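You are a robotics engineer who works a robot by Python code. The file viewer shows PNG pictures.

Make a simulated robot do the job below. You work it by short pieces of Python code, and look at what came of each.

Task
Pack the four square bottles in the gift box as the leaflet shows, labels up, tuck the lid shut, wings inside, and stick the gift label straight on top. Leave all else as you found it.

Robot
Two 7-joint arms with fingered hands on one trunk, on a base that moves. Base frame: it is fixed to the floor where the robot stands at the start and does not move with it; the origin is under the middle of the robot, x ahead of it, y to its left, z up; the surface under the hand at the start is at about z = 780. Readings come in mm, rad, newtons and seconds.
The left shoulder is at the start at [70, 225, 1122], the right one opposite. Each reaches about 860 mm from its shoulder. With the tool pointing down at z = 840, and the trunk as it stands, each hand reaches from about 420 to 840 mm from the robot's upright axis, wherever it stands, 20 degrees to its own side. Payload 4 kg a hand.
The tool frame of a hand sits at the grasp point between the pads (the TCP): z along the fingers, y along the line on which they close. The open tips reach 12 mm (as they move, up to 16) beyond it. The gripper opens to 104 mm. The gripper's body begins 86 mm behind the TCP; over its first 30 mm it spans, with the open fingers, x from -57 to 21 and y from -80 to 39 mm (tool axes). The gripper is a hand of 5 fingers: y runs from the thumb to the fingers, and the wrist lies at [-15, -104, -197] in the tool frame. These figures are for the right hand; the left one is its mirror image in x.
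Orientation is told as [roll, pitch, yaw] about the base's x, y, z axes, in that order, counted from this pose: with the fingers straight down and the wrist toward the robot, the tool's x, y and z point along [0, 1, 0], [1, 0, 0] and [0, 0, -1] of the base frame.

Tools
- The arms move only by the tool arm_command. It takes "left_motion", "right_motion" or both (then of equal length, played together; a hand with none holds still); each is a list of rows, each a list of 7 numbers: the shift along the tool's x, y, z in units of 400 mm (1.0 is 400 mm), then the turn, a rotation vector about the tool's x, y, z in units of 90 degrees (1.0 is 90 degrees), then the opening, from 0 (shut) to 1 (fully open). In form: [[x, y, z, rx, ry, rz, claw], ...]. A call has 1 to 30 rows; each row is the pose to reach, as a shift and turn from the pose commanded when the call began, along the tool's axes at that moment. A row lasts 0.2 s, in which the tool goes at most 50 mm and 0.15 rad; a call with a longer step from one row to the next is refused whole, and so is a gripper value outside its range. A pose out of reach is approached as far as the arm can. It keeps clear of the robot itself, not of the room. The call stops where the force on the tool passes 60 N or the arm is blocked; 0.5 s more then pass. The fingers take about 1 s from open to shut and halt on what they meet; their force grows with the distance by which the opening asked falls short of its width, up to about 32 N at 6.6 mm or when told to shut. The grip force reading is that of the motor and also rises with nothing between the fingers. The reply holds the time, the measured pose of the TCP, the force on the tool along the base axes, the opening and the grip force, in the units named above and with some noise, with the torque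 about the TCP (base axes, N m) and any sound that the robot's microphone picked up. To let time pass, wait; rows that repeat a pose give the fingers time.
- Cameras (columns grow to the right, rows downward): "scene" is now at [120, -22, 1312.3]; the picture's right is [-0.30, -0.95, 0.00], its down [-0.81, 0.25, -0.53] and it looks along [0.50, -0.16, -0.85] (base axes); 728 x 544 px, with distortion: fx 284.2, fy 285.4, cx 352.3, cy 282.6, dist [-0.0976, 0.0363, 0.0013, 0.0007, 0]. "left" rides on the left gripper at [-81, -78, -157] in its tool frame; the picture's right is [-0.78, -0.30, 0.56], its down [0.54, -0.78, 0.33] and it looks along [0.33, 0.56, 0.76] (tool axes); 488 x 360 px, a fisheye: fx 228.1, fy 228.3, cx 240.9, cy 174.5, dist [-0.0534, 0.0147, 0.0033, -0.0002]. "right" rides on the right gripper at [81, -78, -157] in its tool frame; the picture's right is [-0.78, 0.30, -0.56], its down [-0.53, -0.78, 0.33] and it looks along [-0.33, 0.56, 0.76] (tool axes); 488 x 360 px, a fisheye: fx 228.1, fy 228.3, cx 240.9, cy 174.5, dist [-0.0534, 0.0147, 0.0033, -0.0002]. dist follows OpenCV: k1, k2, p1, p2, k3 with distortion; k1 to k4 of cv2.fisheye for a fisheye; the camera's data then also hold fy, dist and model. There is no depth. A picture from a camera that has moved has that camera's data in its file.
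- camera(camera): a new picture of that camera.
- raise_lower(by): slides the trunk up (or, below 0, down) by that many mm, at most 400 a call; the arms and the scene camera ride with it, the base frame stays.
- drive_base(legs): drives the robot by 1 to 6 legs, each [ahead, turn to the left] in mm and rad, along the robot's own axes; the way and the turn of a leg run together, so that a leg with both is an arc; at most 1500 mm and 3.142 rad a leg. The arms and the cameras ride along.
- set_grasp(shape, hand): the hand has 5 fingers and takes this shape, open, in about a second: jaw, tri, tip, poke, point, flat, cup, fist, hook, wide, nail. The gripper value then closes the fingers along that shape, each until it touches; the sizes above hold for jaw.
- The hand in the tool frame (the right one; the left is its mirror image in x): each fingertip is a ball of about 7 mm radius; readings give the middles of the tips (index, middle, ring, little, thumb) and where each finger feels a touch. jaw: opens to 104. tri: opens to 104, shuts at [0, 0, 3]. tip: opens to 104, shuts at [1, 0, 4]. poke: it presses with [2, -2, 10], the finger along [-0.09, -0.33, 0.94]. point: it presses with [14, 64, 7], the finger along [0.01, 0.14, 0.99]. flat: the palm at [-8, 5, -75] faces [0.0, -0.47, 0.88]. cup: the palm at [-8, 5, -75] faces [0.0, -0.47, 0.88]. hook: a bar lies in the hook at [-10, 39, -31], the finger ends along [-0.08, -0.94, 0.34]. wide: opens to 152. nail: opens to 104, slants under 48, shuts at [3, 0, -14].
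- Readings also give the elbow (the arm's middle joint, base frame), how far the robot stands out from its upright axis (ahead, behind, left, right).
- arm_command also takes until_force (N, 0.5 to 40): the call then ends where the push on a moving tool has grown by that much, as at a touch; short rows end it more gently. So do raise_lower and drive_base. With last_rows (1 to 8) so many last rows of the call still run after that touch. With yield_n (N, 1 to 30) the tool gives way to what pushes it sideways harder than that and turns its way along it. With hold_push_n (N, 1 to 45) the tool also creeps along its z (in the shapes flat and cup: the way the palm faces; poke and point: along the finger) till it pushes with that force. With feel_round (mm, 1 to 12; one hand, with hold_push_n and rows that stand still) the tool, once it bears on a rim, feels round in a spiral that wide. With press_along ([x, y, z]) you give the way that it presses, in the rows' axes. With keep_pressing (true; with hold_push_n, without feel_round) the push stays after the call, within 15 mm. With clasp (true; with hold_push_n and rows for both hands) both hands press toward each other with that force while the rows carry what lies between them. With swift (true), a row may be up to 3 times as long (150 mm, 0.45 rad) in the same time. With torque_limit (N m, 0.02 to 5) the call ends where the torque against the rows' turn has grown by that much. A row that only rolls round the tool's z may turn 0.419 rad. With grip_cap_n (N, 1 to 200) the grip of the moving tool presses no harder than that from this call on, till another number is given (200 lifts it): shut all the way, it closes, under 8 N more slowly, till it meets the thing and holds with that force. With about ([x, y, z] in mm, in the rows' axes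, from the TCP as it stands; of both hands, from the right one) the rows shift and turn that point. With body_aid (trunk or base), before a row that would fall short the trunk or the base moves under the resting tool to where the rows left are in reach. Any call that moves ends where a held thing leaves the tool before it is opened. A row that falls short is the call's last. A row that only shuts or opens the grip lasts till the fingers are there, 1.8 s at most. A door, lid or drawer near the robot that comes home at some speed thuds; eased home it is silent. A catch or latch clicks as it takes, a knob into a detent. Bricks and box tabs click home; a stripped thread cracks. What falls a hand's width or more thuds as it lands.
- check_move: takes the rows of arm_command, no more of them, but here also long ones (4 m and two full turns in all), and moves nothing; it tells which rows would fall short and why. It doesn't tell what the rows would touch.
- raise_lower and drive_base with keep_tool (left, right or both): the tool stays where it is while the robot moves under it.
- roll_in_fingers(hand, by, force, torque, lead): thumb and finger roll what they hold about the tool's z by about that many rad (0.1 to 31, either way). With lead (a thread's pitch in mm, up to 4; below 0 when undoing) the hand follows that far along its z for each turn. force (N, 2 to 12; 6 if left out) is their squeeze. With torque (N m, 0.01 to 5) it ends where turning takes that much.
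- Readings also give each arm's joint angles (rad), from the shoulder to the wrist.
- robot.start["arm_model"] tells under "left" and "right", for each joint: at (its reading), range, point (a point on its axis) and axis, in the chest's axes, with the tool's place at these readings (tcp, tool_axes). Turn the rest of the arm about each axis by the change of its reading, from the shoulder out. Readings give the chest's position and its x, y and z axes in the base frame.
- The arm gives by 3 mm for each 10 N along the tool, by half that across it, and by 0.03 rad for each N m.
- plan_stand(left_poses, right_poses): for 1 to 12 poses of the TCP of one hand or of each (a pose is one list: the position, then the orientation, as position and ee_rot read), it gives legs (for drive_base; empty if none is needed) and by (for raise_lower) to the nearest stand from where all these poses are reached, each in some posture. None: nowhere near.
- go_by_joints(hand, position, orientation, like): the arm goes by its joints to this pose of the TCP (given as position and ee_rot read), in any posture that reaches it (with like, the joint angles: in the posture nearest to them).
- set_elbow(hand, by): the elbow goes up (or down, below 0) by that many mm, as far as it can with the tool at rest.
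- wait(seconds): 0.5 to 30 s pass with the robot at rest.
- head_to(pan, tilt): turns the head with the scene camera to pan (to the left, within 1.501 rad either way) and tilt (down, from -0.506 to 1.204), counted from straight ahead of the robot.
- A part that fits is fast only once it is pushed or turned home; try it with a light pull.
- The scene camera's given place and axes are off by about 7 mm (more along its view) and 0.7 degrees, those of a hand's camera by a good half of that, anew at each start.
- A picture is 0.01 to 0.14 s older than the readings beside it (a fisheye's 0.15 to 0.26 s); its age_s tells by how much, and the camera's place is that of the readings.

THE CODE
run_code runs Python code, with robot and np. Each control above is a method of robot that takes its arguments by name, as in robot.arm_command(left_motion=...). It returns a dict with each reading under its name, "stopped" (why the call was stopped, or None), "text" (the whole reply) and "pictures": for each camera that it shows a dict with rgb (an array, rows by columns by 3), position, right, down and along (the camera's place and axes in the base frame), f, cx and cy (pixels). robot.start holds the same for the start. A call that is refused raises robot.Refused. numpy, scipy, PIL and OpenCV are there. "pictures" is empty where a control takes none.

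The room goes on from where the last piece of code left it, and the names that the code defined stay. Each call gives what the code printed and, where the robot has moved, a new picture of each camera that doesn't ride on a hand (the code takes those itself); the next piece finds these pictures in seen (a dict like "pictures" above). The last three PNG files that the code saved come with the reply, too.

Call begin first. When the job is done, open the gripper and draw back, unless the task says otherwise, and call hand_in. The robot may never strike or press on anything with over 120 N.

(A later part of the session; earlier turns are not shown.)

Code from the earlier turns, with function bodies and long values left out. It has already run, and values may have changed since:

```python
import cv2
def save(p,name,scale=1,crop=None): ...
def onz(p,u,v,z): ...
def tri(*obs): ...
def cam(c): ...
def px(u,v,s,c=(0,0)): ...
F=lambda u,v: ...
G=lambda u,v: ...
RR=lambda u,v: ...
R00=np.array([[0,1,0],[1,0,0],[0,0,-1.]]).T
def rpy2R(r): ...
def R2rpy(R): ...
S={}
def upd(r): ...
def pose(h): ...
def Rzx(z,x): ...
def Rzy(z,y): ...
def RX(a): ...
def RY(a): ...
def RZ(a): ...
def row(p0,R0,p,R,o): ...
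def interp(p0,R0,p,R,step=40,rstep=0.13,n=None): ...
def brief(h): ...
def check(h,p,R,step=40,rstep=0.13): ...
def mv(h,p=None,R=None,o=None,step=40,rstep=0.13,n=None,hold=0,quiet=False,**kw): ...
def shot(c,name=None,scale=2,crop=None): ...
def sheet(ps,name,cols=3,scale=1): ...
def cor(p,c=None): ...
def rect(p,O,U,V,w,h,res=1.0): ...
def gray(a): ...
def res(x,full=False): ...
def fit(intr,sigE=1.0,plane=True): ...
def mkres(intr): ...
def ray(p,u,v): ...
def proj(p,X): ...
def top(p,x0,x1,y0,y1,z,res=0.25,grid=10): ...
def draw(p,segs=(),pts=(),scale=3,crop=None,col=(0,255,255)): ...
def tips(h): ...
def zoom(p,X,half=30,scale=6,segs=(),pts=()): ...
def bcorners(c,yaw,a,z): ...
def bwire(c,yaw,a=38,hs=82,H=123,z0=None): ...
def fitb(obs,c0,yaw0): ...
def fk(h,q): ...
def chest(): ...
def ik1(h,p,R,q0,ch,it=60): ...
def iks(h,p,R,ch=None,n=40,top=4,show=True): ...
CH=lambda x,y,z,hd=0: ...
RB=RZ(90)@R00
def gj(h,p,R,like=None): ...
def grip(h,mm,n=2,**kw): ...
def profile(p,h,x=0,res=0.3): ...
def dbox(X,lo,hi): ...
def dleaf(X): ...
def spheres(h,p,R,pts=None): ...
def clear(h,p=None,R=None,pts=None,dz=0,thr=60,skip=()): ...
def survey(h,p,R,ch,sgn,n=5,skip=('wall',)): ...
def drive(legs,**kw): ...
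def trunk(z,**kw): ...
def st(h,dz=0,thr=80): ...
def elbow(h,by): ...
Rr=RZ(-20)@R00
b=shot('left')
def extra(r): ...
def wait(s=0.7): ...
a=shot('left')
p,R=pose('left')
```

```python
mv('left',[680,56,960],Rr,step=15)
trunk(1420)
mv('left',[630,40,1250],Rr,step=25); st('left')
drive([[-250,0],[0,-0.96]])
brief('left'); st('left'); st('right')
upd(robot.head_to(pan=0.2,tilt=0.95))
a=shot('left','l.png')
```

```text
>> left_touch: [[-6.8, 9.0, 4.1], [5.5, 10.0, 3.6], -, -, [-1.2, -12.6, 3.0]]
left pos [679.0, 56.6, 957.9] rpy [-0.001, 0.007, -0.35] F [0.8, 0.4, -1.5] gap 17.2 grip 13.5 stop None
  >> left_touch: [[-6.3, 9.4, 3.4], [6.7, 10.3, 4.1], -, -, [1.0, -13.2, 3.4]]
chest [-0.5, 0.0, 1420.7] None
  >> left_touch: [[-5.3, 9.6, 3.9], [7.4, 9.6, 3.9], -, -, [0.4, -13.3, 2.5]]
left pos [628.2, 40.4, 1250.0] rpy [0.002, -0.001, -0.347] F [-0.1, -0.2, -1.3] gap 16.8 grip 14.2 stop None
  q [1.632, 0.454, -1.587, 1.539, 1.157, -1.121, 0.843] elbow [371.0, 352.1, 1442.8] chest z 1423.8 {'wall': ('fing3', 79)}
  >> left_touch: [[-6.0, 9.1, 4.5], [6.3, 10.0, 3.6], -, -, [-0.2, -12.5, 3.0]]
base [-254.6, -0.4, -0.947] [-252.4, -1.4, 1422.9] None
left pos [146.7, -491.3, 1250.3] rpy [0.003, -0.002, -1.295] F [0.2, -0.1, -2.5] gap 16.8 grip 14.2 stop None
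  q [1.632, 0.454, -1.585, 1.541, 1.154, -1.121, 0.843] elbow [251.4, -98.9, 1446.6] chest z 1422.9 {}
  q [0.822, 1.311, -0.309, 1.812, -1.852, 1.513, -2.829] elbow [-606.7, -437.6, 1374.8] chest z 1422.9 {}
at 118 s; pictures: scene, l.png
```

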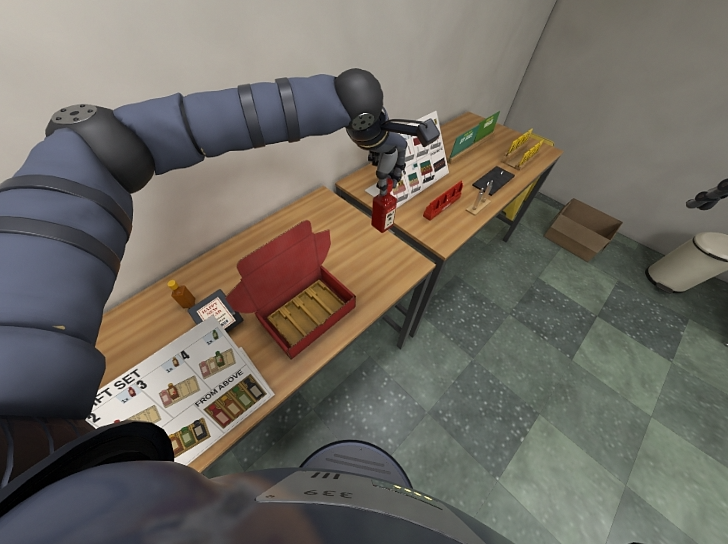

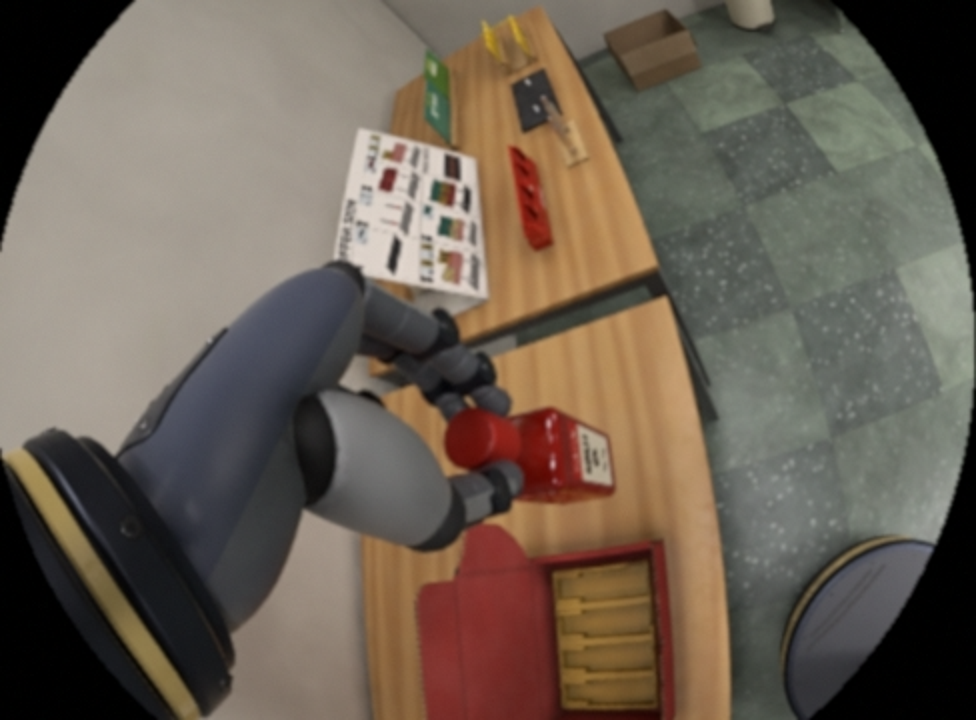

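```python
STG=np.array([185,-540.])
Rs=RZ(-70.6)@R00
mv('left',[*STG,1200],Rs,step=25); mv('left',[*STG,1080],Rs,step=25); st('left'); st('left',-186); st('right',-186)
```

```text
>> left_touch: [[-6.2, 8.5, 4.1], [6.1, 10.0, 2.3], -, -, [0.3, -12.4, 3.6]]
left pos [185.9, -539.2, 1198.7] rpy [0.003, -0.001, -1.233] F [-0.6, -0.3, -1.7] gap 16.8 grip 13.8 stop None
  >> left_touch: [[-5.9, 8.8, 4.6], [7.5, 9.4, 3.0], -, -, [0.2, -13.2, 3.1]]
left pos [183.9, -538.7, 1079.7] rpy [-0.003, 0.0, -1.234] F [-0.5, 0.2, -1.5] gap 16.9 grip 13.9 stop None
  q [1.354, 0.283, -1.672, 1.117, 0.993, -0.822, 0.799] elbow [213.3, -136.6, 1350.4] chest z 1422.6 {}
  q [1.354, 0.283, -1.672, 1.117, 0.993, -0.822, 0.799] elbow [213.3, -136.6, 1350.4] chest z 1422.6 {'box': ('thumb', 67)}
  q [0.826, 1.311, -0.312, 1.812, -1.85, 1.513, -2.829] elbow [-606.7, -437.6, 1374.8] chest z 1422.6 {}
at 121 s; pictures: scene
```

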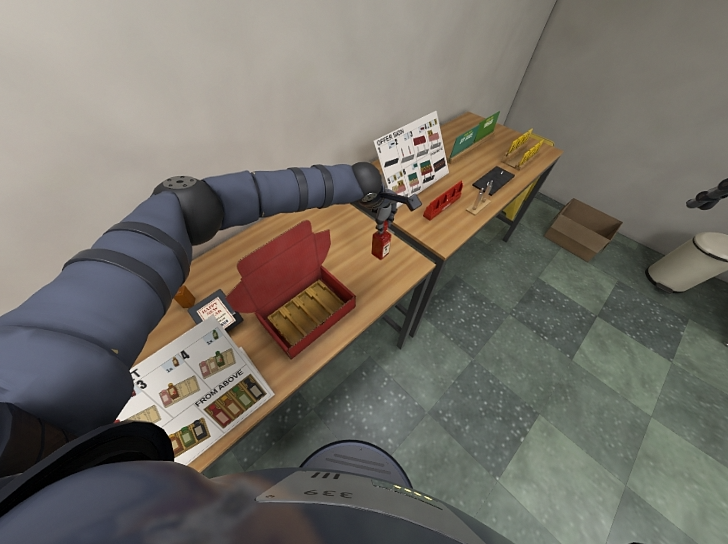

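```python
trunk(S['chest position'][2]-(S['left_position'][2]-912))
mv('left',[*STG,908],Rs,step=5)
mv('left',[*STG,888],Rs,step=2,until_force=2.0); wait(0.6)
a=shot('left'); p,R=pose('left')
sheet([zoom(a,p-[0,0,15],70,5,segs=bwire(STG,0,37,80,123))],'z.png',1)
```

```text
>> left_touch: [[-6.4, 8.7, 4.2], [7.9, 9.4, 3.5], -, -, [0.1, -13.3, 2.9]]
chest [-252.1, -0.5, 1256.8] None
  >> left_touch: [[-4.7, 9.3, 4.3], [6.7, 9.9, 3.1], -, -, [0.4, -13.0, 2.9]]
left pos [183.9, -540.7, 908.6] rpy [0.005, 0.004, -1.233] F [0.4, 0.3, -2.4] gap 16.9 grip 14.4 stop None
  >> left_touch: [[-5.7, 9.6, 3.9], [7.5, 9.3, 3.0], -, -, [-0.9, -12.8, 3.3]]
  >> stopped in row 10 (left hand): the force on the tool changed by as much as was asked; the commanded pose now lies on the row's line, as far along as the tool got
left pos [185.5, -539.0, 895.3] rpy [-0.003, 0.0, -1.233] F [-1.2, 0.2, -1.6] gap 16.9 grip 14.0 stop stopped in row 10 (left hand): the force on the tool changed by as much as was asked; the commanded pose now lies on the row's line, as far along as the tool got
  >> left_touch: [[-5.6, 8.5, 4.8], [6.2, 9.5, 3.7], -, -, [0.2, -13.2, 2.8]]
meanF L [-0.11, 0.02, -1.51] R [-0.39, -0.19, -0.13]
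at 127 s; pictures: scene, z.png
```

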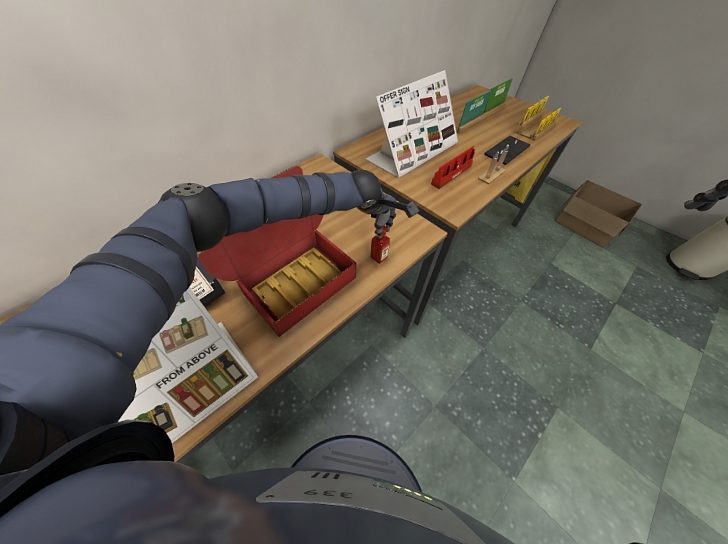

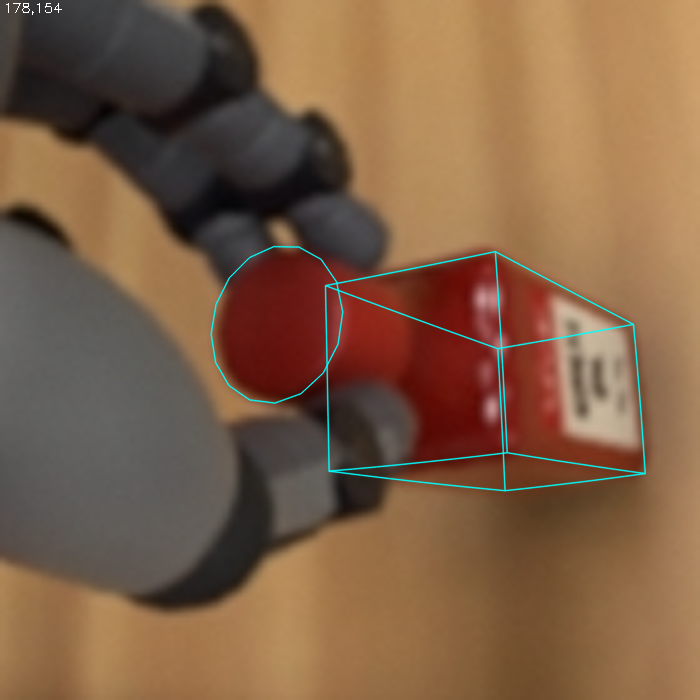

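```python
p,R=pose('left'); mv('left',p-[0,0,1.2],R,step=2); wait(0.5)
grip('left',30); grip('left',62)
a=shot('left')
mv('left',[*STG,960],Rs,step=15); b=shot('left')
trunk(1420); mv('left',[165,-500,1250],Rs)
drive([[0,-S['robot x, y, heading'][2]]])
upd(robot.head_to(pan=-0.6,tilt=0.9)); c=shot('scene')
sheet([zoom(p,[*STG,850],hf,sc,segs=bwire(STG,0,37,80,123)) for p,hf,sc in ((a,60,5),(b,60,5),(c,30,10))],'z.png',3)
```

```text
>> left_touch: [[-5.7, 8.9, 3.9], [7.3, 9.9, 2.5], -, -, [-0.6, -12.8, 2.8]]
left pos [184.1, -539.4, 895.2] rpy [-0.003, -0.003, -1.234] F [0.4, -1.0, 1.0] gap 16.9 grip 14.3 stop None
  >> left_touch: [[-5.1, 9.4, 3.5], [6.8, 9.5, 3.2], -, -, [-0.2, -13.2, 2.9]]
meanF L [0.26, -1.07, 1.98] R [0.15, 0.0, 0.1]
left pos [184.1, -539.5, 895.1] rpy [-0.003, -0.004, -1.235] F [0.3, -0.5, -0.4] gap 29.7 grip 0.0 stop None
  tips [[-9.2, 22.3, 4.1], [9.5, 22.6, 4.0], [25.9, -6.6, -56.2], [36.3, -7.7, -63.6], [-0.1, -23.0, 2.6]]
left pos [184.2, -539.5, 895.1] rpy [-0.004, -0.003, -1.23] F [0.7, 0.1, -0.6] gap 60.8 grip 0.0 stop None
  tips [[-9.0, 38.1, 3.4], [9.2, 37.6, 3.7], [25.1, -7.0, -54.8], [35.3, -7.7, -62.3], [-0.2, -38.8, 3.3]]
left pos [185.2, -540.3, 959.1] rpy [0.004, 0.002, -1.232] F [0.4, -0.1, 0.6] gap 60.8 grip 0.1 stop None
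chest [-252.8, -1.4, 1421.1] None
left pos [165.3, -499.9, 1249.4] rpy [0.001, 0.003, -1.232] F [0.1, 0.4, -0.8] gap 61.0 grip 0.0 stop None
base [-252.6, -3.2, 0.009] [-253.0, -1.3, 1421.8] None
at 142 s; pictures: scene, z.png
```

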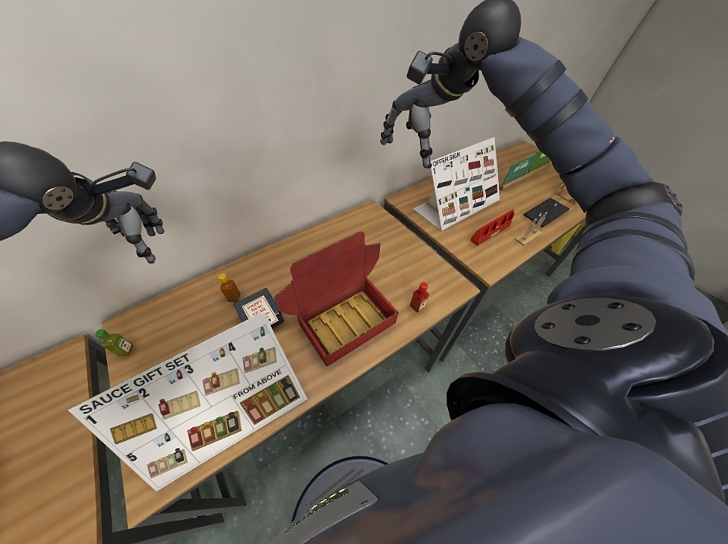

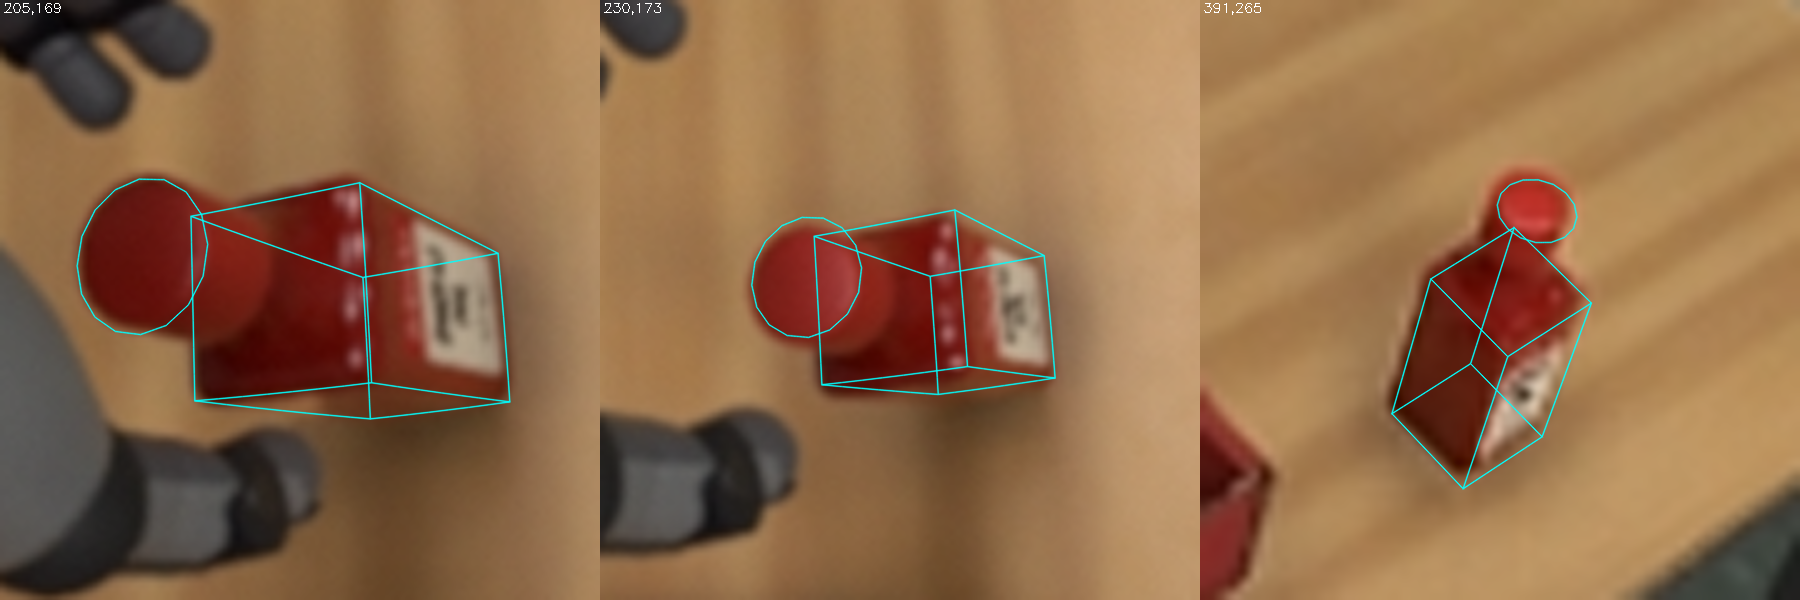

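```python
RE=Rzx([1,0,0],[0,0,-1])
mv('left',[130,300,1340],R00); st('left'); st('left',-290)
c,C=chest()
o=iks('right',[110,-540,1110],RE,top=5)
for m,q,pt in o[:5]: print(clear('right',np.array([110,-540,1110]),RE,pt,dz=-285))
lk=[x for x in o if x[1][5]>0][0][1]
try: gj('right',[110,-540,1110],RE,like=lk)
except Exception as e: print(e)
```

```text
left pos [128.4, 299.5, 1341.1] rpy [0.0, 0.001, -0.002] F [-0.6, 0.5, -1.0] gap 61.0 grip 0.0 stop None
  q [1.895, 1.489, -1.375, 2.436, 1.466, -1.506, 0.939] elbow [-146.0, 551.7, 1439.2] chest z 1420.1 {}
  q [1.895, 1.489, -1.375, 2.436, 1.466, -1.506, 0.939] elbow [-146.0, 551.7, 1439.2] chest z 1420.1 {}
19 solutions
   0.54 [ 0.75  1.6  -2.02  1.36  0.87  1.47 -1.2 ] elbow [-178. -554. 1408.]
   0.53 [ 0.73  1.6  -1.99  1.36 -2.27 -1.47  1.94] elbow [-178. -554. 1408.]
   0.53 [ 0.62  1.6  -1.88  1.36  0.87  1.47 -1.2 ] elbow [-177. -554. 1409.]
   0.53 [ 0.47  1.6  -1.75  1.36 -2.26 -1.48  1.94] elbow [-176. -554. 1409.]
   0.52 [ 0.21  1.6  -1.49  1.36  0.89  1.48 -1.21] elbow [-174. -554. 1409.]
{'table': ('thumb', 31)}
{'table': ('thumb', 31)}
{'table': ('thumb', 31)}
{'table': ('thumb', 31)}
{'table': ('thumb', 31)}
right pos [109.3, -540.3, 1110.5] rpy [-1.573, -0.002, 1.566] F [0.3, 0.5, -0.2] gap 101.6 grip 0.1 stop None
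  q [0.26, 1.593, -1.541, 1.367, 0.89, 1.482, -1.216] elbow [-174.0, -552.7, 1410.0]
at 149 s; pictures: scene
```

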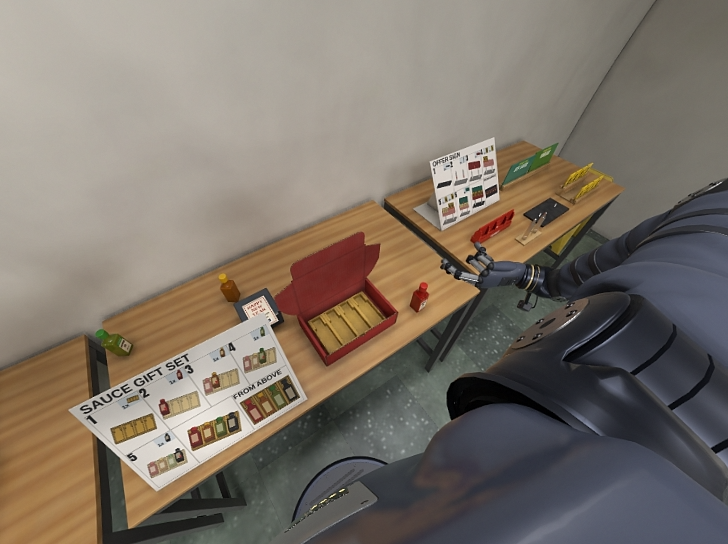

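```python
grip('right',66)
trunk(S['chest position'][2]-(S['right_position'][2]-835)); st('right'); st('left')
mv('right',[140,-540,828],RE,step=15)
mv('right',[140,-540,828],RE,step=15)
upd(robot.head_to(pan=-0.8,tilt=0.75))
a=shot('scene'); b=shot('right')
sheet([zoom(a,[*STG,840],50,7,segs=bwire(STG,0,37,80,123),pts=tips('right')),zoom(b,[*STG,830],70,5,segs=bwire(STG,0,37,80,123),pts=tips('right'))],'z.png',2)
```

```text
right pos [109.5, -540.1, 1110.6] rpy [-1.573, -0.002, 1.566] F [-0.1, -0.5, 0.1] gap 64.8 grip 0.0 stop None
  tips [[8.4, 40.3, 4.7], [-8.4, 40.1, 4.4], [-24.7, -6.6, -55.3], [-37.2, -8.0, -61.6], [0.1, -39.9, 3.0]]
chest [-252.8, 0.2, 1146.0] None
  q [0.211, 1.595, -1.492, 1.367, 0.89, 1.482, -1.215] elbow [-172.2, -555.8, 1134.5] chest z 1146.0 {'table': ('thumb', 41)}
  q [1.916, 1.492, -1.401, 2.436, 1.463, -1.499, 0.937] elbow [-149.2, 553.0, 1164.3] chest z 1146.0 {}
right pos [141.2, -540.1, 827.0] rpy [-1.569, 0.004, 1.577] F [0.2, 0.2, 0.5] gap 65.3 grip 0.1 stop None
right pos [138.4, -539.1, 828.7] rpy [-1.574, -0.002, 1.569] F [-0.1, 0.3, -0.3] gap 65.3 grip 0.0 stop None
at 157 s; pictures: scene, z.png
```

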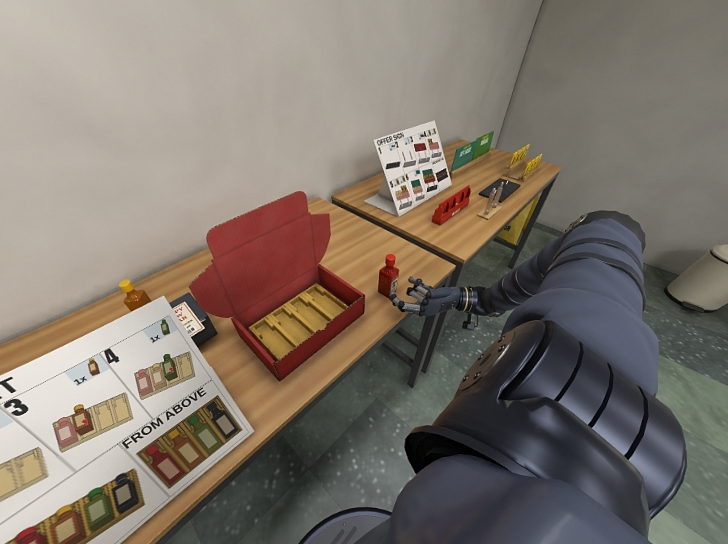

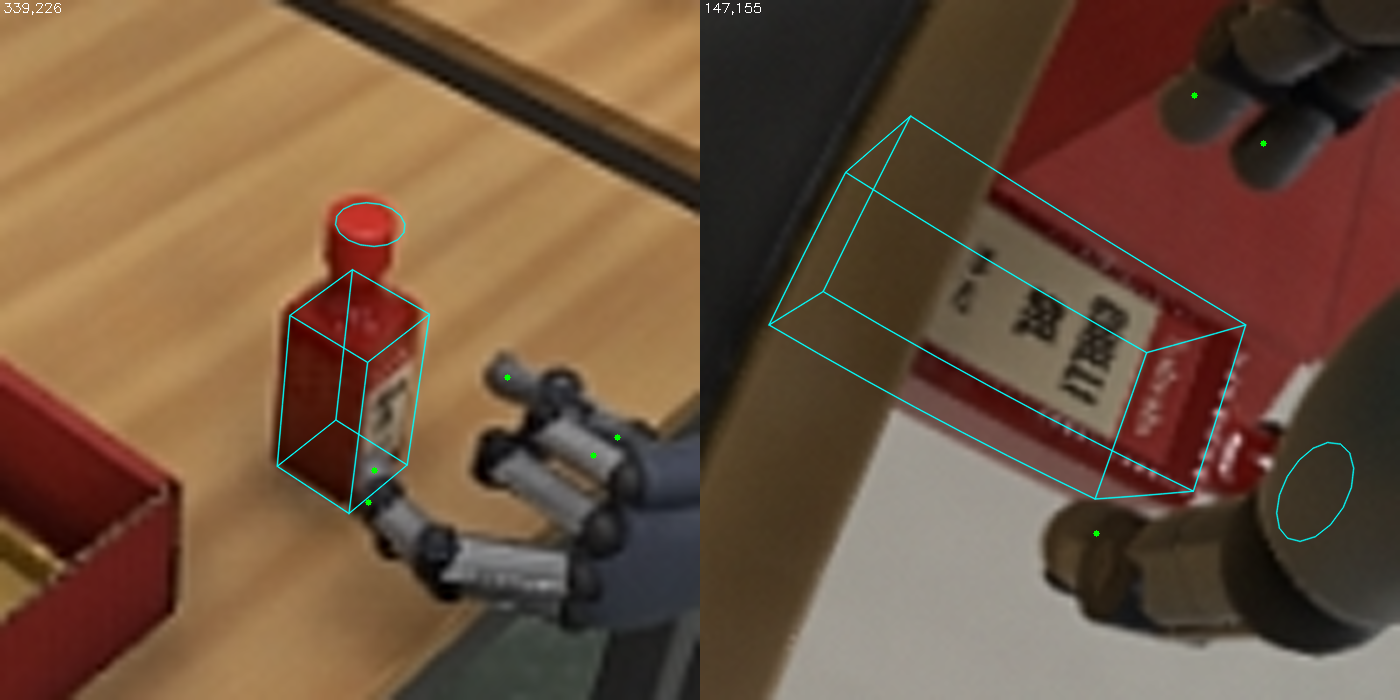

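```python
BP=np.array([187,-540.])
mv('right',[173,-540,828],RE,step=8); 
a=shot('right')
grip('right',46); grip('right',0,n=4,grip_cap_n=16)
b=shot('right'); c=shot('scene')
sheet([zoom(a,[*STG,830],60,5,segs=bwire(BP,0,37,80,123)),zoom(b,[*STG,830],60,5,segs=bwire(BP,0,37,80,123),pts=tips('right')),zoom(c,[*STG,840],30,10,segs=bwire(BP,0,37,80,123),pts=tips('right'))],'z.png',3)
```

```text
right pos [173.3, -540.8, 829.2] rpy [-1.568, 0.006, 1.57] F [-1.3, -0.1, 0.3] gap 65.3 grip 0.1 stop None
right pos [174.9, -539.8, 828.6] rpy [-1.568, 0.006, 1.57] F [0.1, 0.2, 0.3] gap 45.2 grip 0.0 stop None
  tips [[8.6, 29.6, 4.3], [-8.7, 28.8, 4.5], [-25.4, -6.9, -55.0], [-35.5, -8.1, -61.6], [-0.2, -30.4, 3.7]]
  >> right_touch: [[8.5, 20.1, 4.0], [-7.5, 19.9, 3.1], -, -, [0.0, -20.1, 2.5]]
right pos [174.9, -539.7, 828.7] rpy [-1.568, 0.006, 1.572] F [0.5, 0.3, 0.6] gap 35.0 grip 16.3 stop None
  tips [[9.2, 25.0, 4.0], [-7.3, 25.7, 3.5], [-25.5, -6.1, -64.1], [-36.4, -7.0, -70.3], [0.2, -25.2, 3.0]]
at 162 s; pictures: scene, z.png
```

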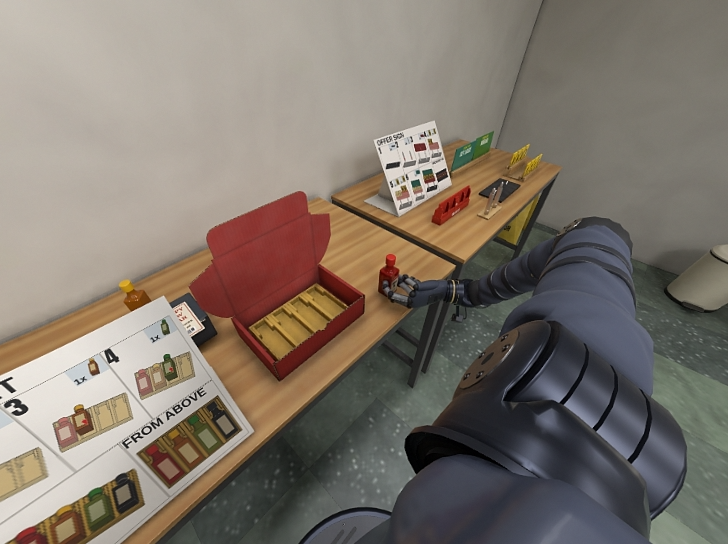

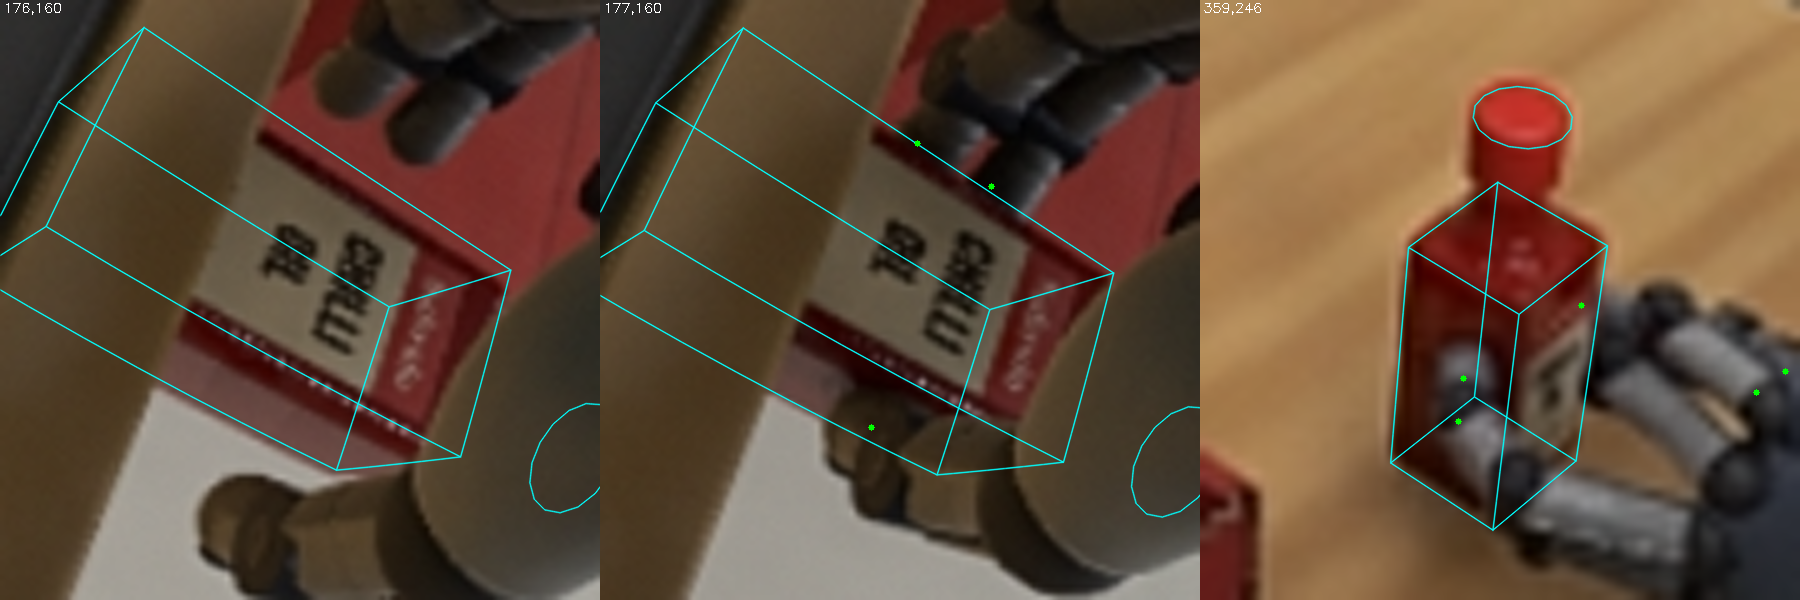

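```python
mv('right',[175,-540,850],RE,step=6); wait(0.5)
mv('right',[175,-540,960],RE,step=20); st('right')
a=shot('right','r.png')
print(check('right',[220,-480,960],RB))
```

```text
>> right_touch: [[9.3, 20.0, 4.4], [-9.3, 19.7, 3.5], -, -, [0.5, -19.8, 2.6]]
right pos [173.2, -540.5, 849.4] rpy [-1.571, -0.005, 1.568] F [-0.2, 0.1, -2.1] gap 35.2 grip 16.4 stop None
  >> right_touch: [[9.4, 19.4, 4.1], [-9.0, 19.9, 4.6], -, -, [0.4, -19.3, 3.1]]
meanF L [0.14, 0.29, -0.22] R [-0.15, 0.23, -1.45]
  >> right_touch: [[8.8, 20.5, 3.5], [-9.1, 19.5, 5.0], -, -, [0.6, -20.2, 2.9]]
right pos [174.3, -539.1, 959.4] rpy [-1.571, -0.005, 1.568] F [0.1, 0.0, -2.4] gap 35.0 grip 16.1 stop None
  q [0.41, 1.84, -1.349, 1.583, 0.812, 1.246, -0.958] elbow [-199.9, -548.8, 1209.9] chest z 1145.9 {}
every row is in reach
right fingertips at the last pose, as now bent (base frame): [[212.0, -457.0, 955.0], [230.0, -458.0, 955.0], [246.0, -487.0, 1024.0], [258.0, -488.0, 1029.0], [221.0, -507.0, 956.0]]
at 165 s; pictures: scene, r.png
```

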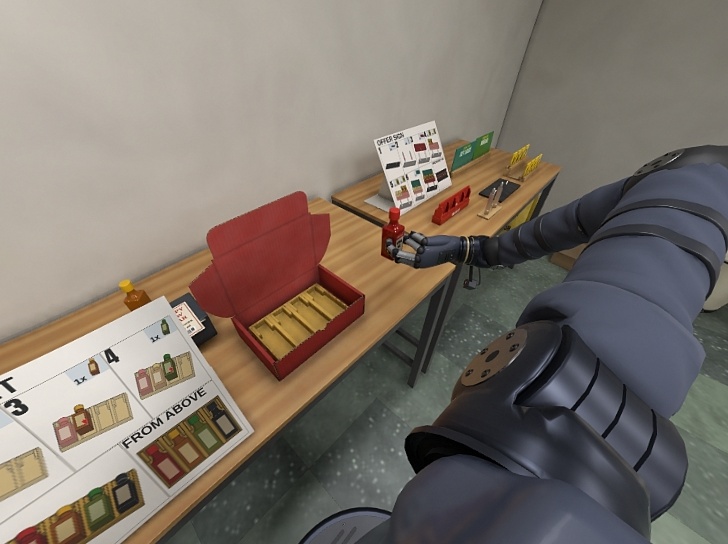

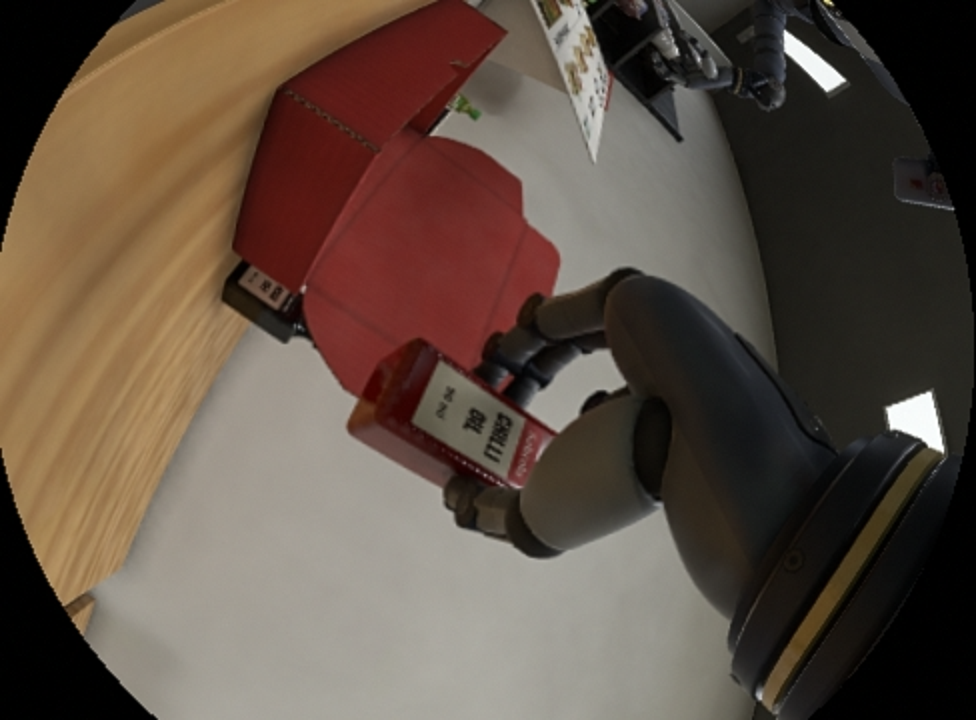

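```python
mv('right',[220,-480,960],RB,step=20,rstep=0.09); st('right')
mv('right',[250,-300,930],RB,step=20); st('right')
upd(robot.head_to(pan=-0.45,tilt=0.75))
def lwire(c,R,w=40,hs=82,H=123):
    """bottle wire: c = centre of its bottom, R columns = label normal, side, axis"""
    return [c+np.array(s)@R.T for s in bwire((0,0),0,w,hs,H,z0=0)]
RINH=np.array([[0,0,-1.],[0,-1,0],[-1,0,0]]).T   # n=-z_tool, axis=-x_tool
def inhand(h,c,Rb=RINH):
    p,R=pose(h); return lwire(p+R@np.array(c,float),R@Rb)
def boxwire(x0=180,x1=350,y0=-437,y1=-169,zt=850):
    s=[[[x0,y0,zt],[x1,y0,zt],[x1,y1,zt],[x0,y1,zt],[x0,y0,zt]]]
    for yc in PY: s.append([[204,yc-22.5,799],[302,yc-22.5,799],[302,yc+22.5,799],[204,yc+22.5,799],[204,yc-22.5,799]])
    return s
PY=[-220.5,-275.5,-330.5,-385.5]
a=shot('right'); b=shot('scene'); p,R=pose('right')
W=inhand('right',[48.7,0,13])
sheet([zoom(a,p+[-10,0,-20],90,5,segs=W+boxwire()),zoom(b,p+[0,0,-40],90,5,segs=W+boxwire())],'z.png',2)
```

```text
>> right_touch: [[8.7, 20.2, 4.0], [-9.0, 19.8, 4.5], -, -, [-1.5, -20.1, 3.5]]
right pos [222.1, -481.8, 959.2] rpy [0.001, 0.009, 1.571] F [-0.2, 0.1, -2.0] gap 34.7 grip 16.6 stop None
  q [-0.744, 2.365, -0.19, 1.199, 0.117, 1.374, 0.902] elbow [-5.3, -454.5, 1304.0] chest z 1145.4 {'lid': ('fing3', 69)}
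  >> right_touch: [[7.8, 20.5, 3.5], [-7.8, 19.5, 3.9], -, -, [0.0, -20.4, 3.6]]
right pos [249.3, -299.6, 929.3] rpy [0.003, 0.0, 1.573] F [-0.4, 0.1, -2.2] gap 34.2 grip 15.7 stop None
  q [-0.806, 2.379, 0.241, 1.576, -0.105, 0.955, 1.312] elbow [11.8, -449.9, 1297.5] chest z 1146.4 {'lid': ('palm', 37), 'box': ('thumb', 65)}
at 173 s; pictures: scene, z.png
```

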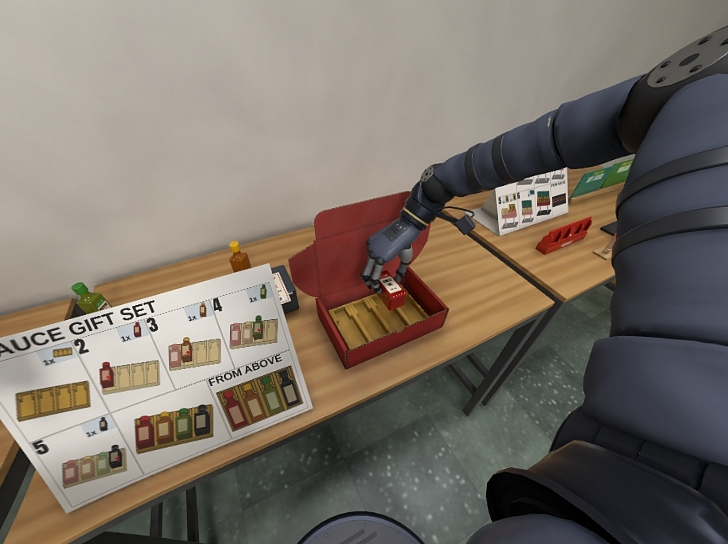

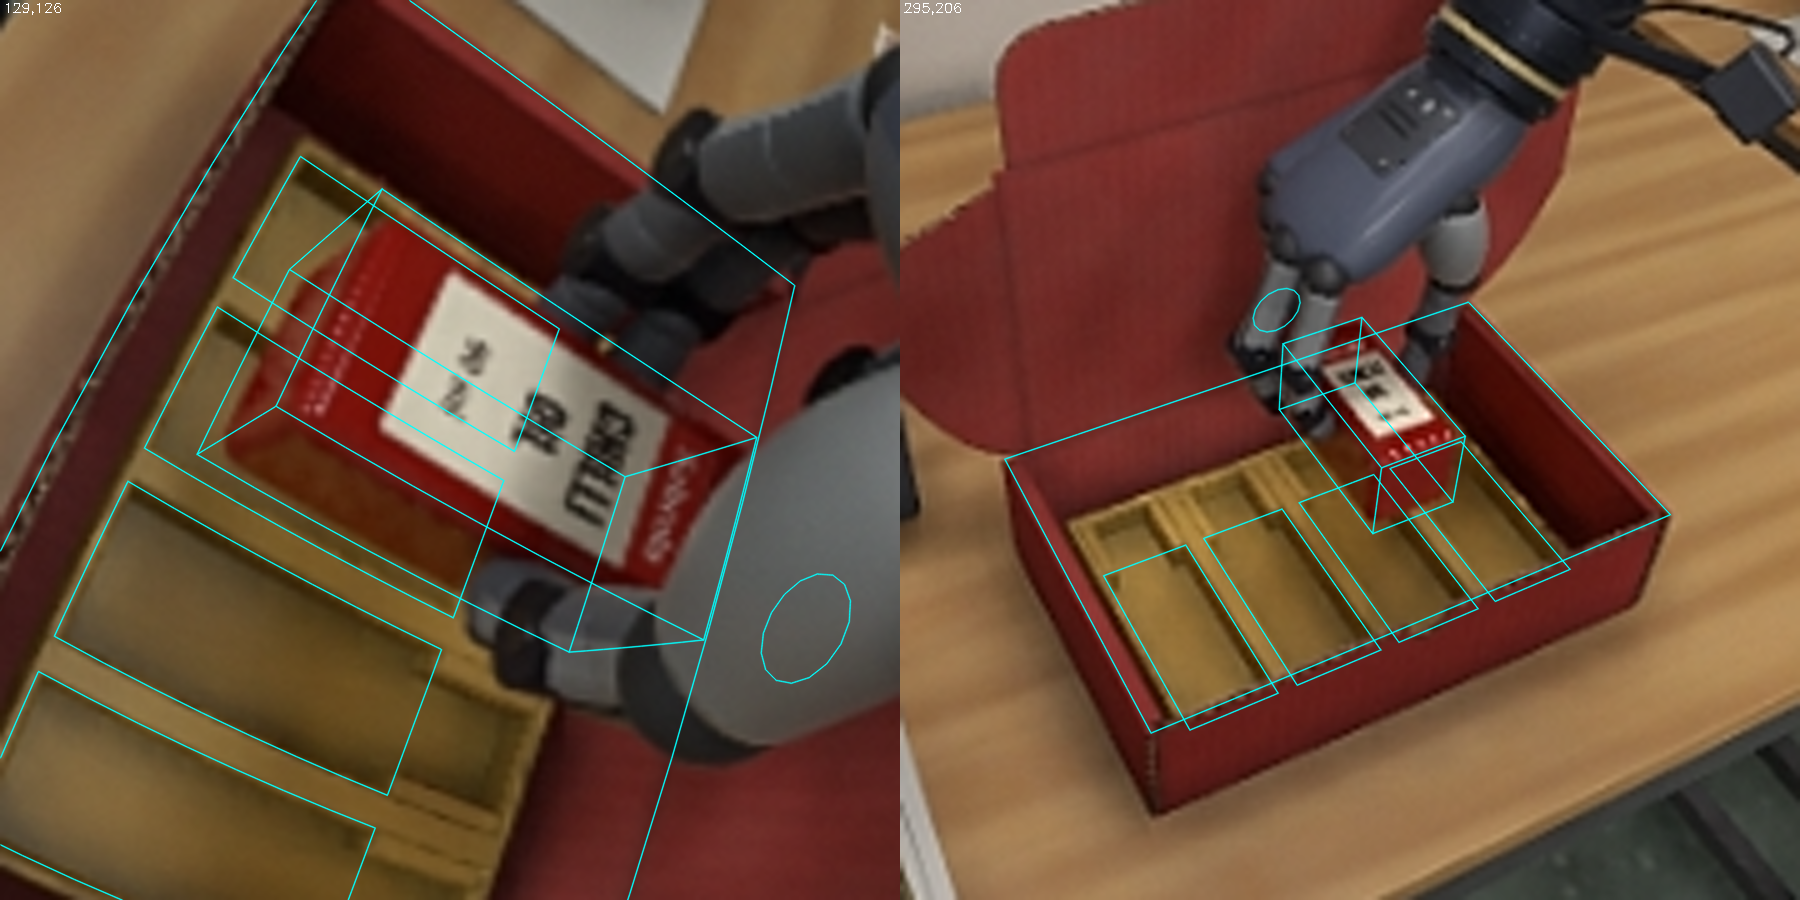

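```python
def inhand(h,c,Rb=RINH):
    p,R=pose(h); return lwire(p+R@np.array(c,float),R@Rb,w=37.5)
def ppose(k,phi,dy,zc,cin=(47,0,13),xb=208.5,pitch=0):
    """tool pose that puts the centre of the bottle's bottom at (xb, pocket y+dy, zc)"""
    R=RX(phi)@RY(-pitch)@RB
    return np.array([xb,PY[k]+dy,zc])-R@np.array(cin,float),R
p,R=ppose(0,15,-3,880); print(check('right',p,R).split('\n')[0]); p2,_=ppose(0,15,-3,805); print(p,p2)
mv('right',p,R,step=15,rstep=0.08); st('right'); print(check('right',p2,R))
p,R=ppose(0,15,-3,850); mv('right',p,R,step=10)
def look2(h='right',cin=(47,0,13),hs=(80,50),name='z.png',extra_=()):
    a=shot(h); b=shot('scene'); p,R=pose(h); W=inhand(h,cin) if cin is not None else []
    sheet([zoom(a,p+[-10,0,-15],hs[0],880//(2*hs[0])if 0 else 5,segs=W+boxwire()),cv2.resize(zoom(b,p+[0,0,0],hs[1],8,segs=W+boxwire()),(hs[0]*10,hs[0]*10))],name,2)
    return a,b
a,b=look2()
```

```text
every row is in reach
[ 255.5   -226.865  892.557] [ 255.5   -226.865  817.557]
  >> right_touch: [[8.2, 19.7, 4.5], [-8.2, 20.2, 4.5], -, -, [0.0, -20.2, 3.4]]
right pos [255.6, -224.8, 894.9] rpy [-0.002, -0.267, 1.57] F [-0.6, -0.2, -2.4] gap 34.3 grip 16.3 stop None
  q [-1.061, 2.327, 0.459, 1.56, 0.073, 0.899, 1.169] elbow [34.5, -456.1, 1243.2] chest z 1146.4 {'lid': ('wrist', 24), 'box': ('thumb', 22)}
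right hand would fall short: row 2 (row 2: joint 1, 2 at its end (1 is at the shoulder); short by 9.0 mm and 0.0 rad; another posture of the arm reaches the last pose; with body_aid the robot looks for a place from which the rows are in reach)
right fingertips at the last pose, as now bent (base frame): [[247.0, -204.0, 820.0], [263.0, -203.0, 820.0], [280.0, -249.0, 879.0], [292.0, -252.0, 884.0], [255.0, -251.0, 808.0]]
  >> right_touch: [[7.3, 19.3, 3.5], [-8.0, 20.2, 4.4], -, -, [-0.4, -20.2, 3.8]]
right pos [255.8, -227.7, 861.2] rpy [0.0, -0.266, 1.568] F [-0.1, -0.2, -1.8] gap 34.3 grip 15.7 stop None
at 176 s; pictures: scene, z.png
```

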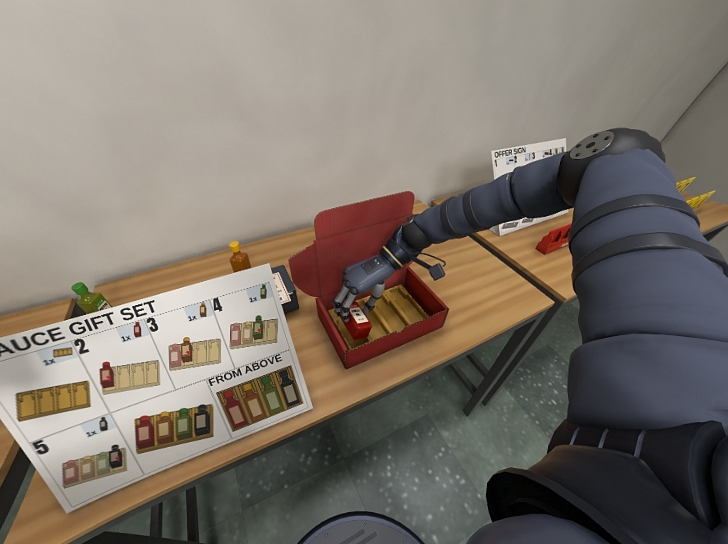

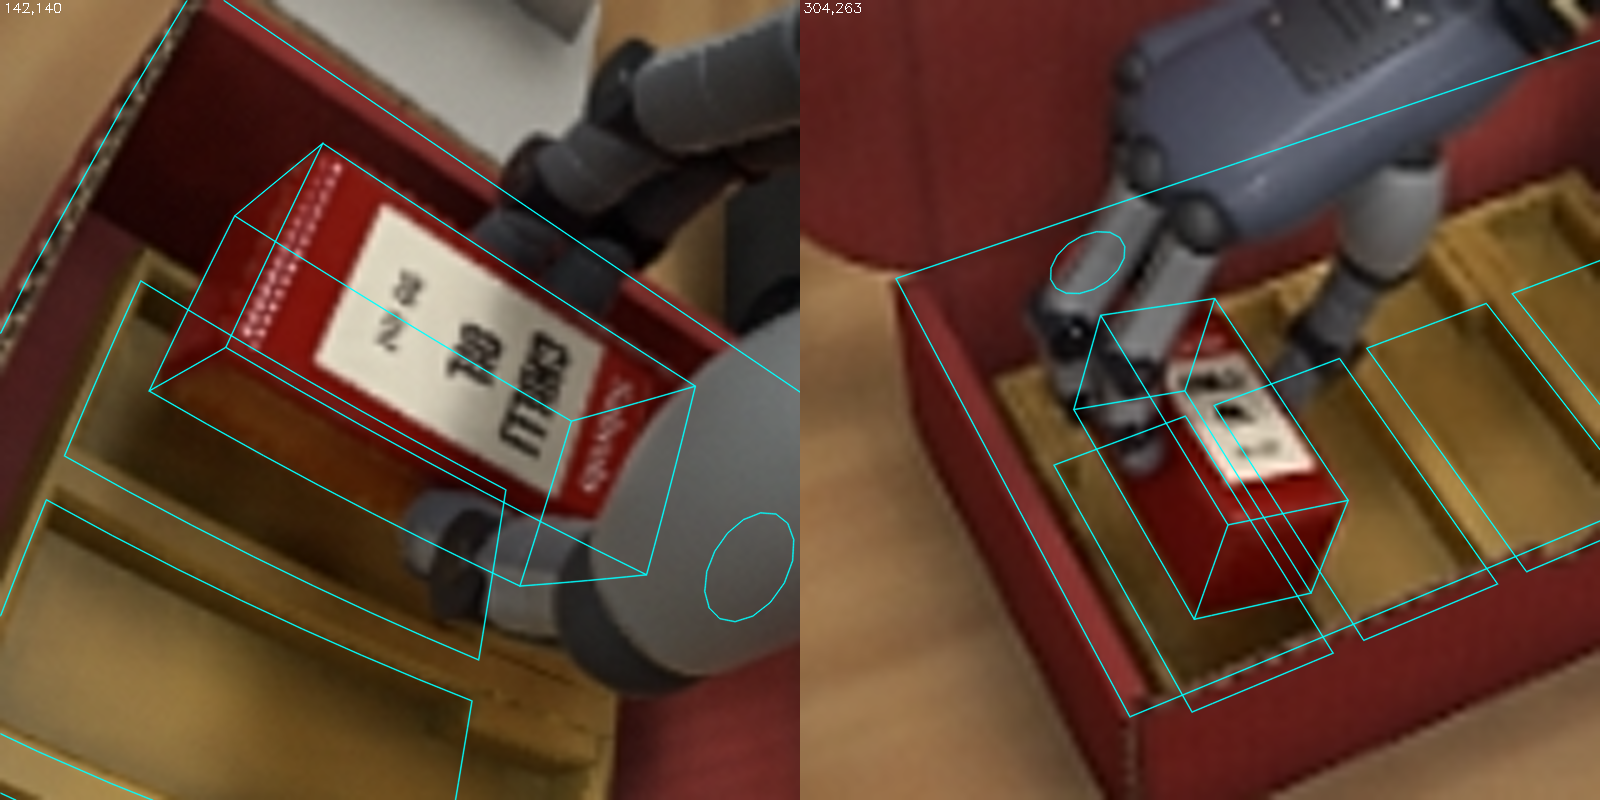

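```python
trunk(S['chest position'][2]-22,until_force=2.5); brief('right')
a,b=look2(name='z0.png')
trunk(S['chest position'][2]-26,until_force=2.0); brief('right'); wait(0.6)
a,b=look2()
```

```text
>> right_touch: [[8.6, 19.8, 3.6], [-8.2, 20.2, 3.2], -, -, [0.1, -20.0, 2.9]]
chest [-251.9, -1.8, 1124.4] None
right pos [254.8, -227.7, 840.0] rpy [0.008, -0.259, 1.566] F [0.8, 0.5, -1.8] gap 34.3 grip 15.9 stop None
  >> right_touch: [[9.7, 20.5, 3.8], [-7.5, 20.0, 3.4], -, -, [-0.5, -20.9, 2.9]]
  >> stopped: the force on the tool changed by as much as was asked; the commanded pose is now the measured one
chest [-253.3, -0.5, 1105.8] the force on the tool changed by as much as was asked; the commanded pose is now the measured one
right pos [254.7, -225.6, 823.9] rpy [0.007, -0.259, 1.566] F [-0.9, 0.2, -0.9] gap 34.4 grip 16.3 stop the force on the tool changed by as much as was asked; the commanded pose is now the measured one
  >> right_touch: [[9.9, 19.5, 4.0], [-8.3, 21.3, 4.3], -, -, [-0.4, -19.7, 2.6]]
meanF L [0.09, 0.28, -0.18] R [-0.31, -0.03, -1.05]
at 180 s; pictures: scene, z0.png, z.png
```

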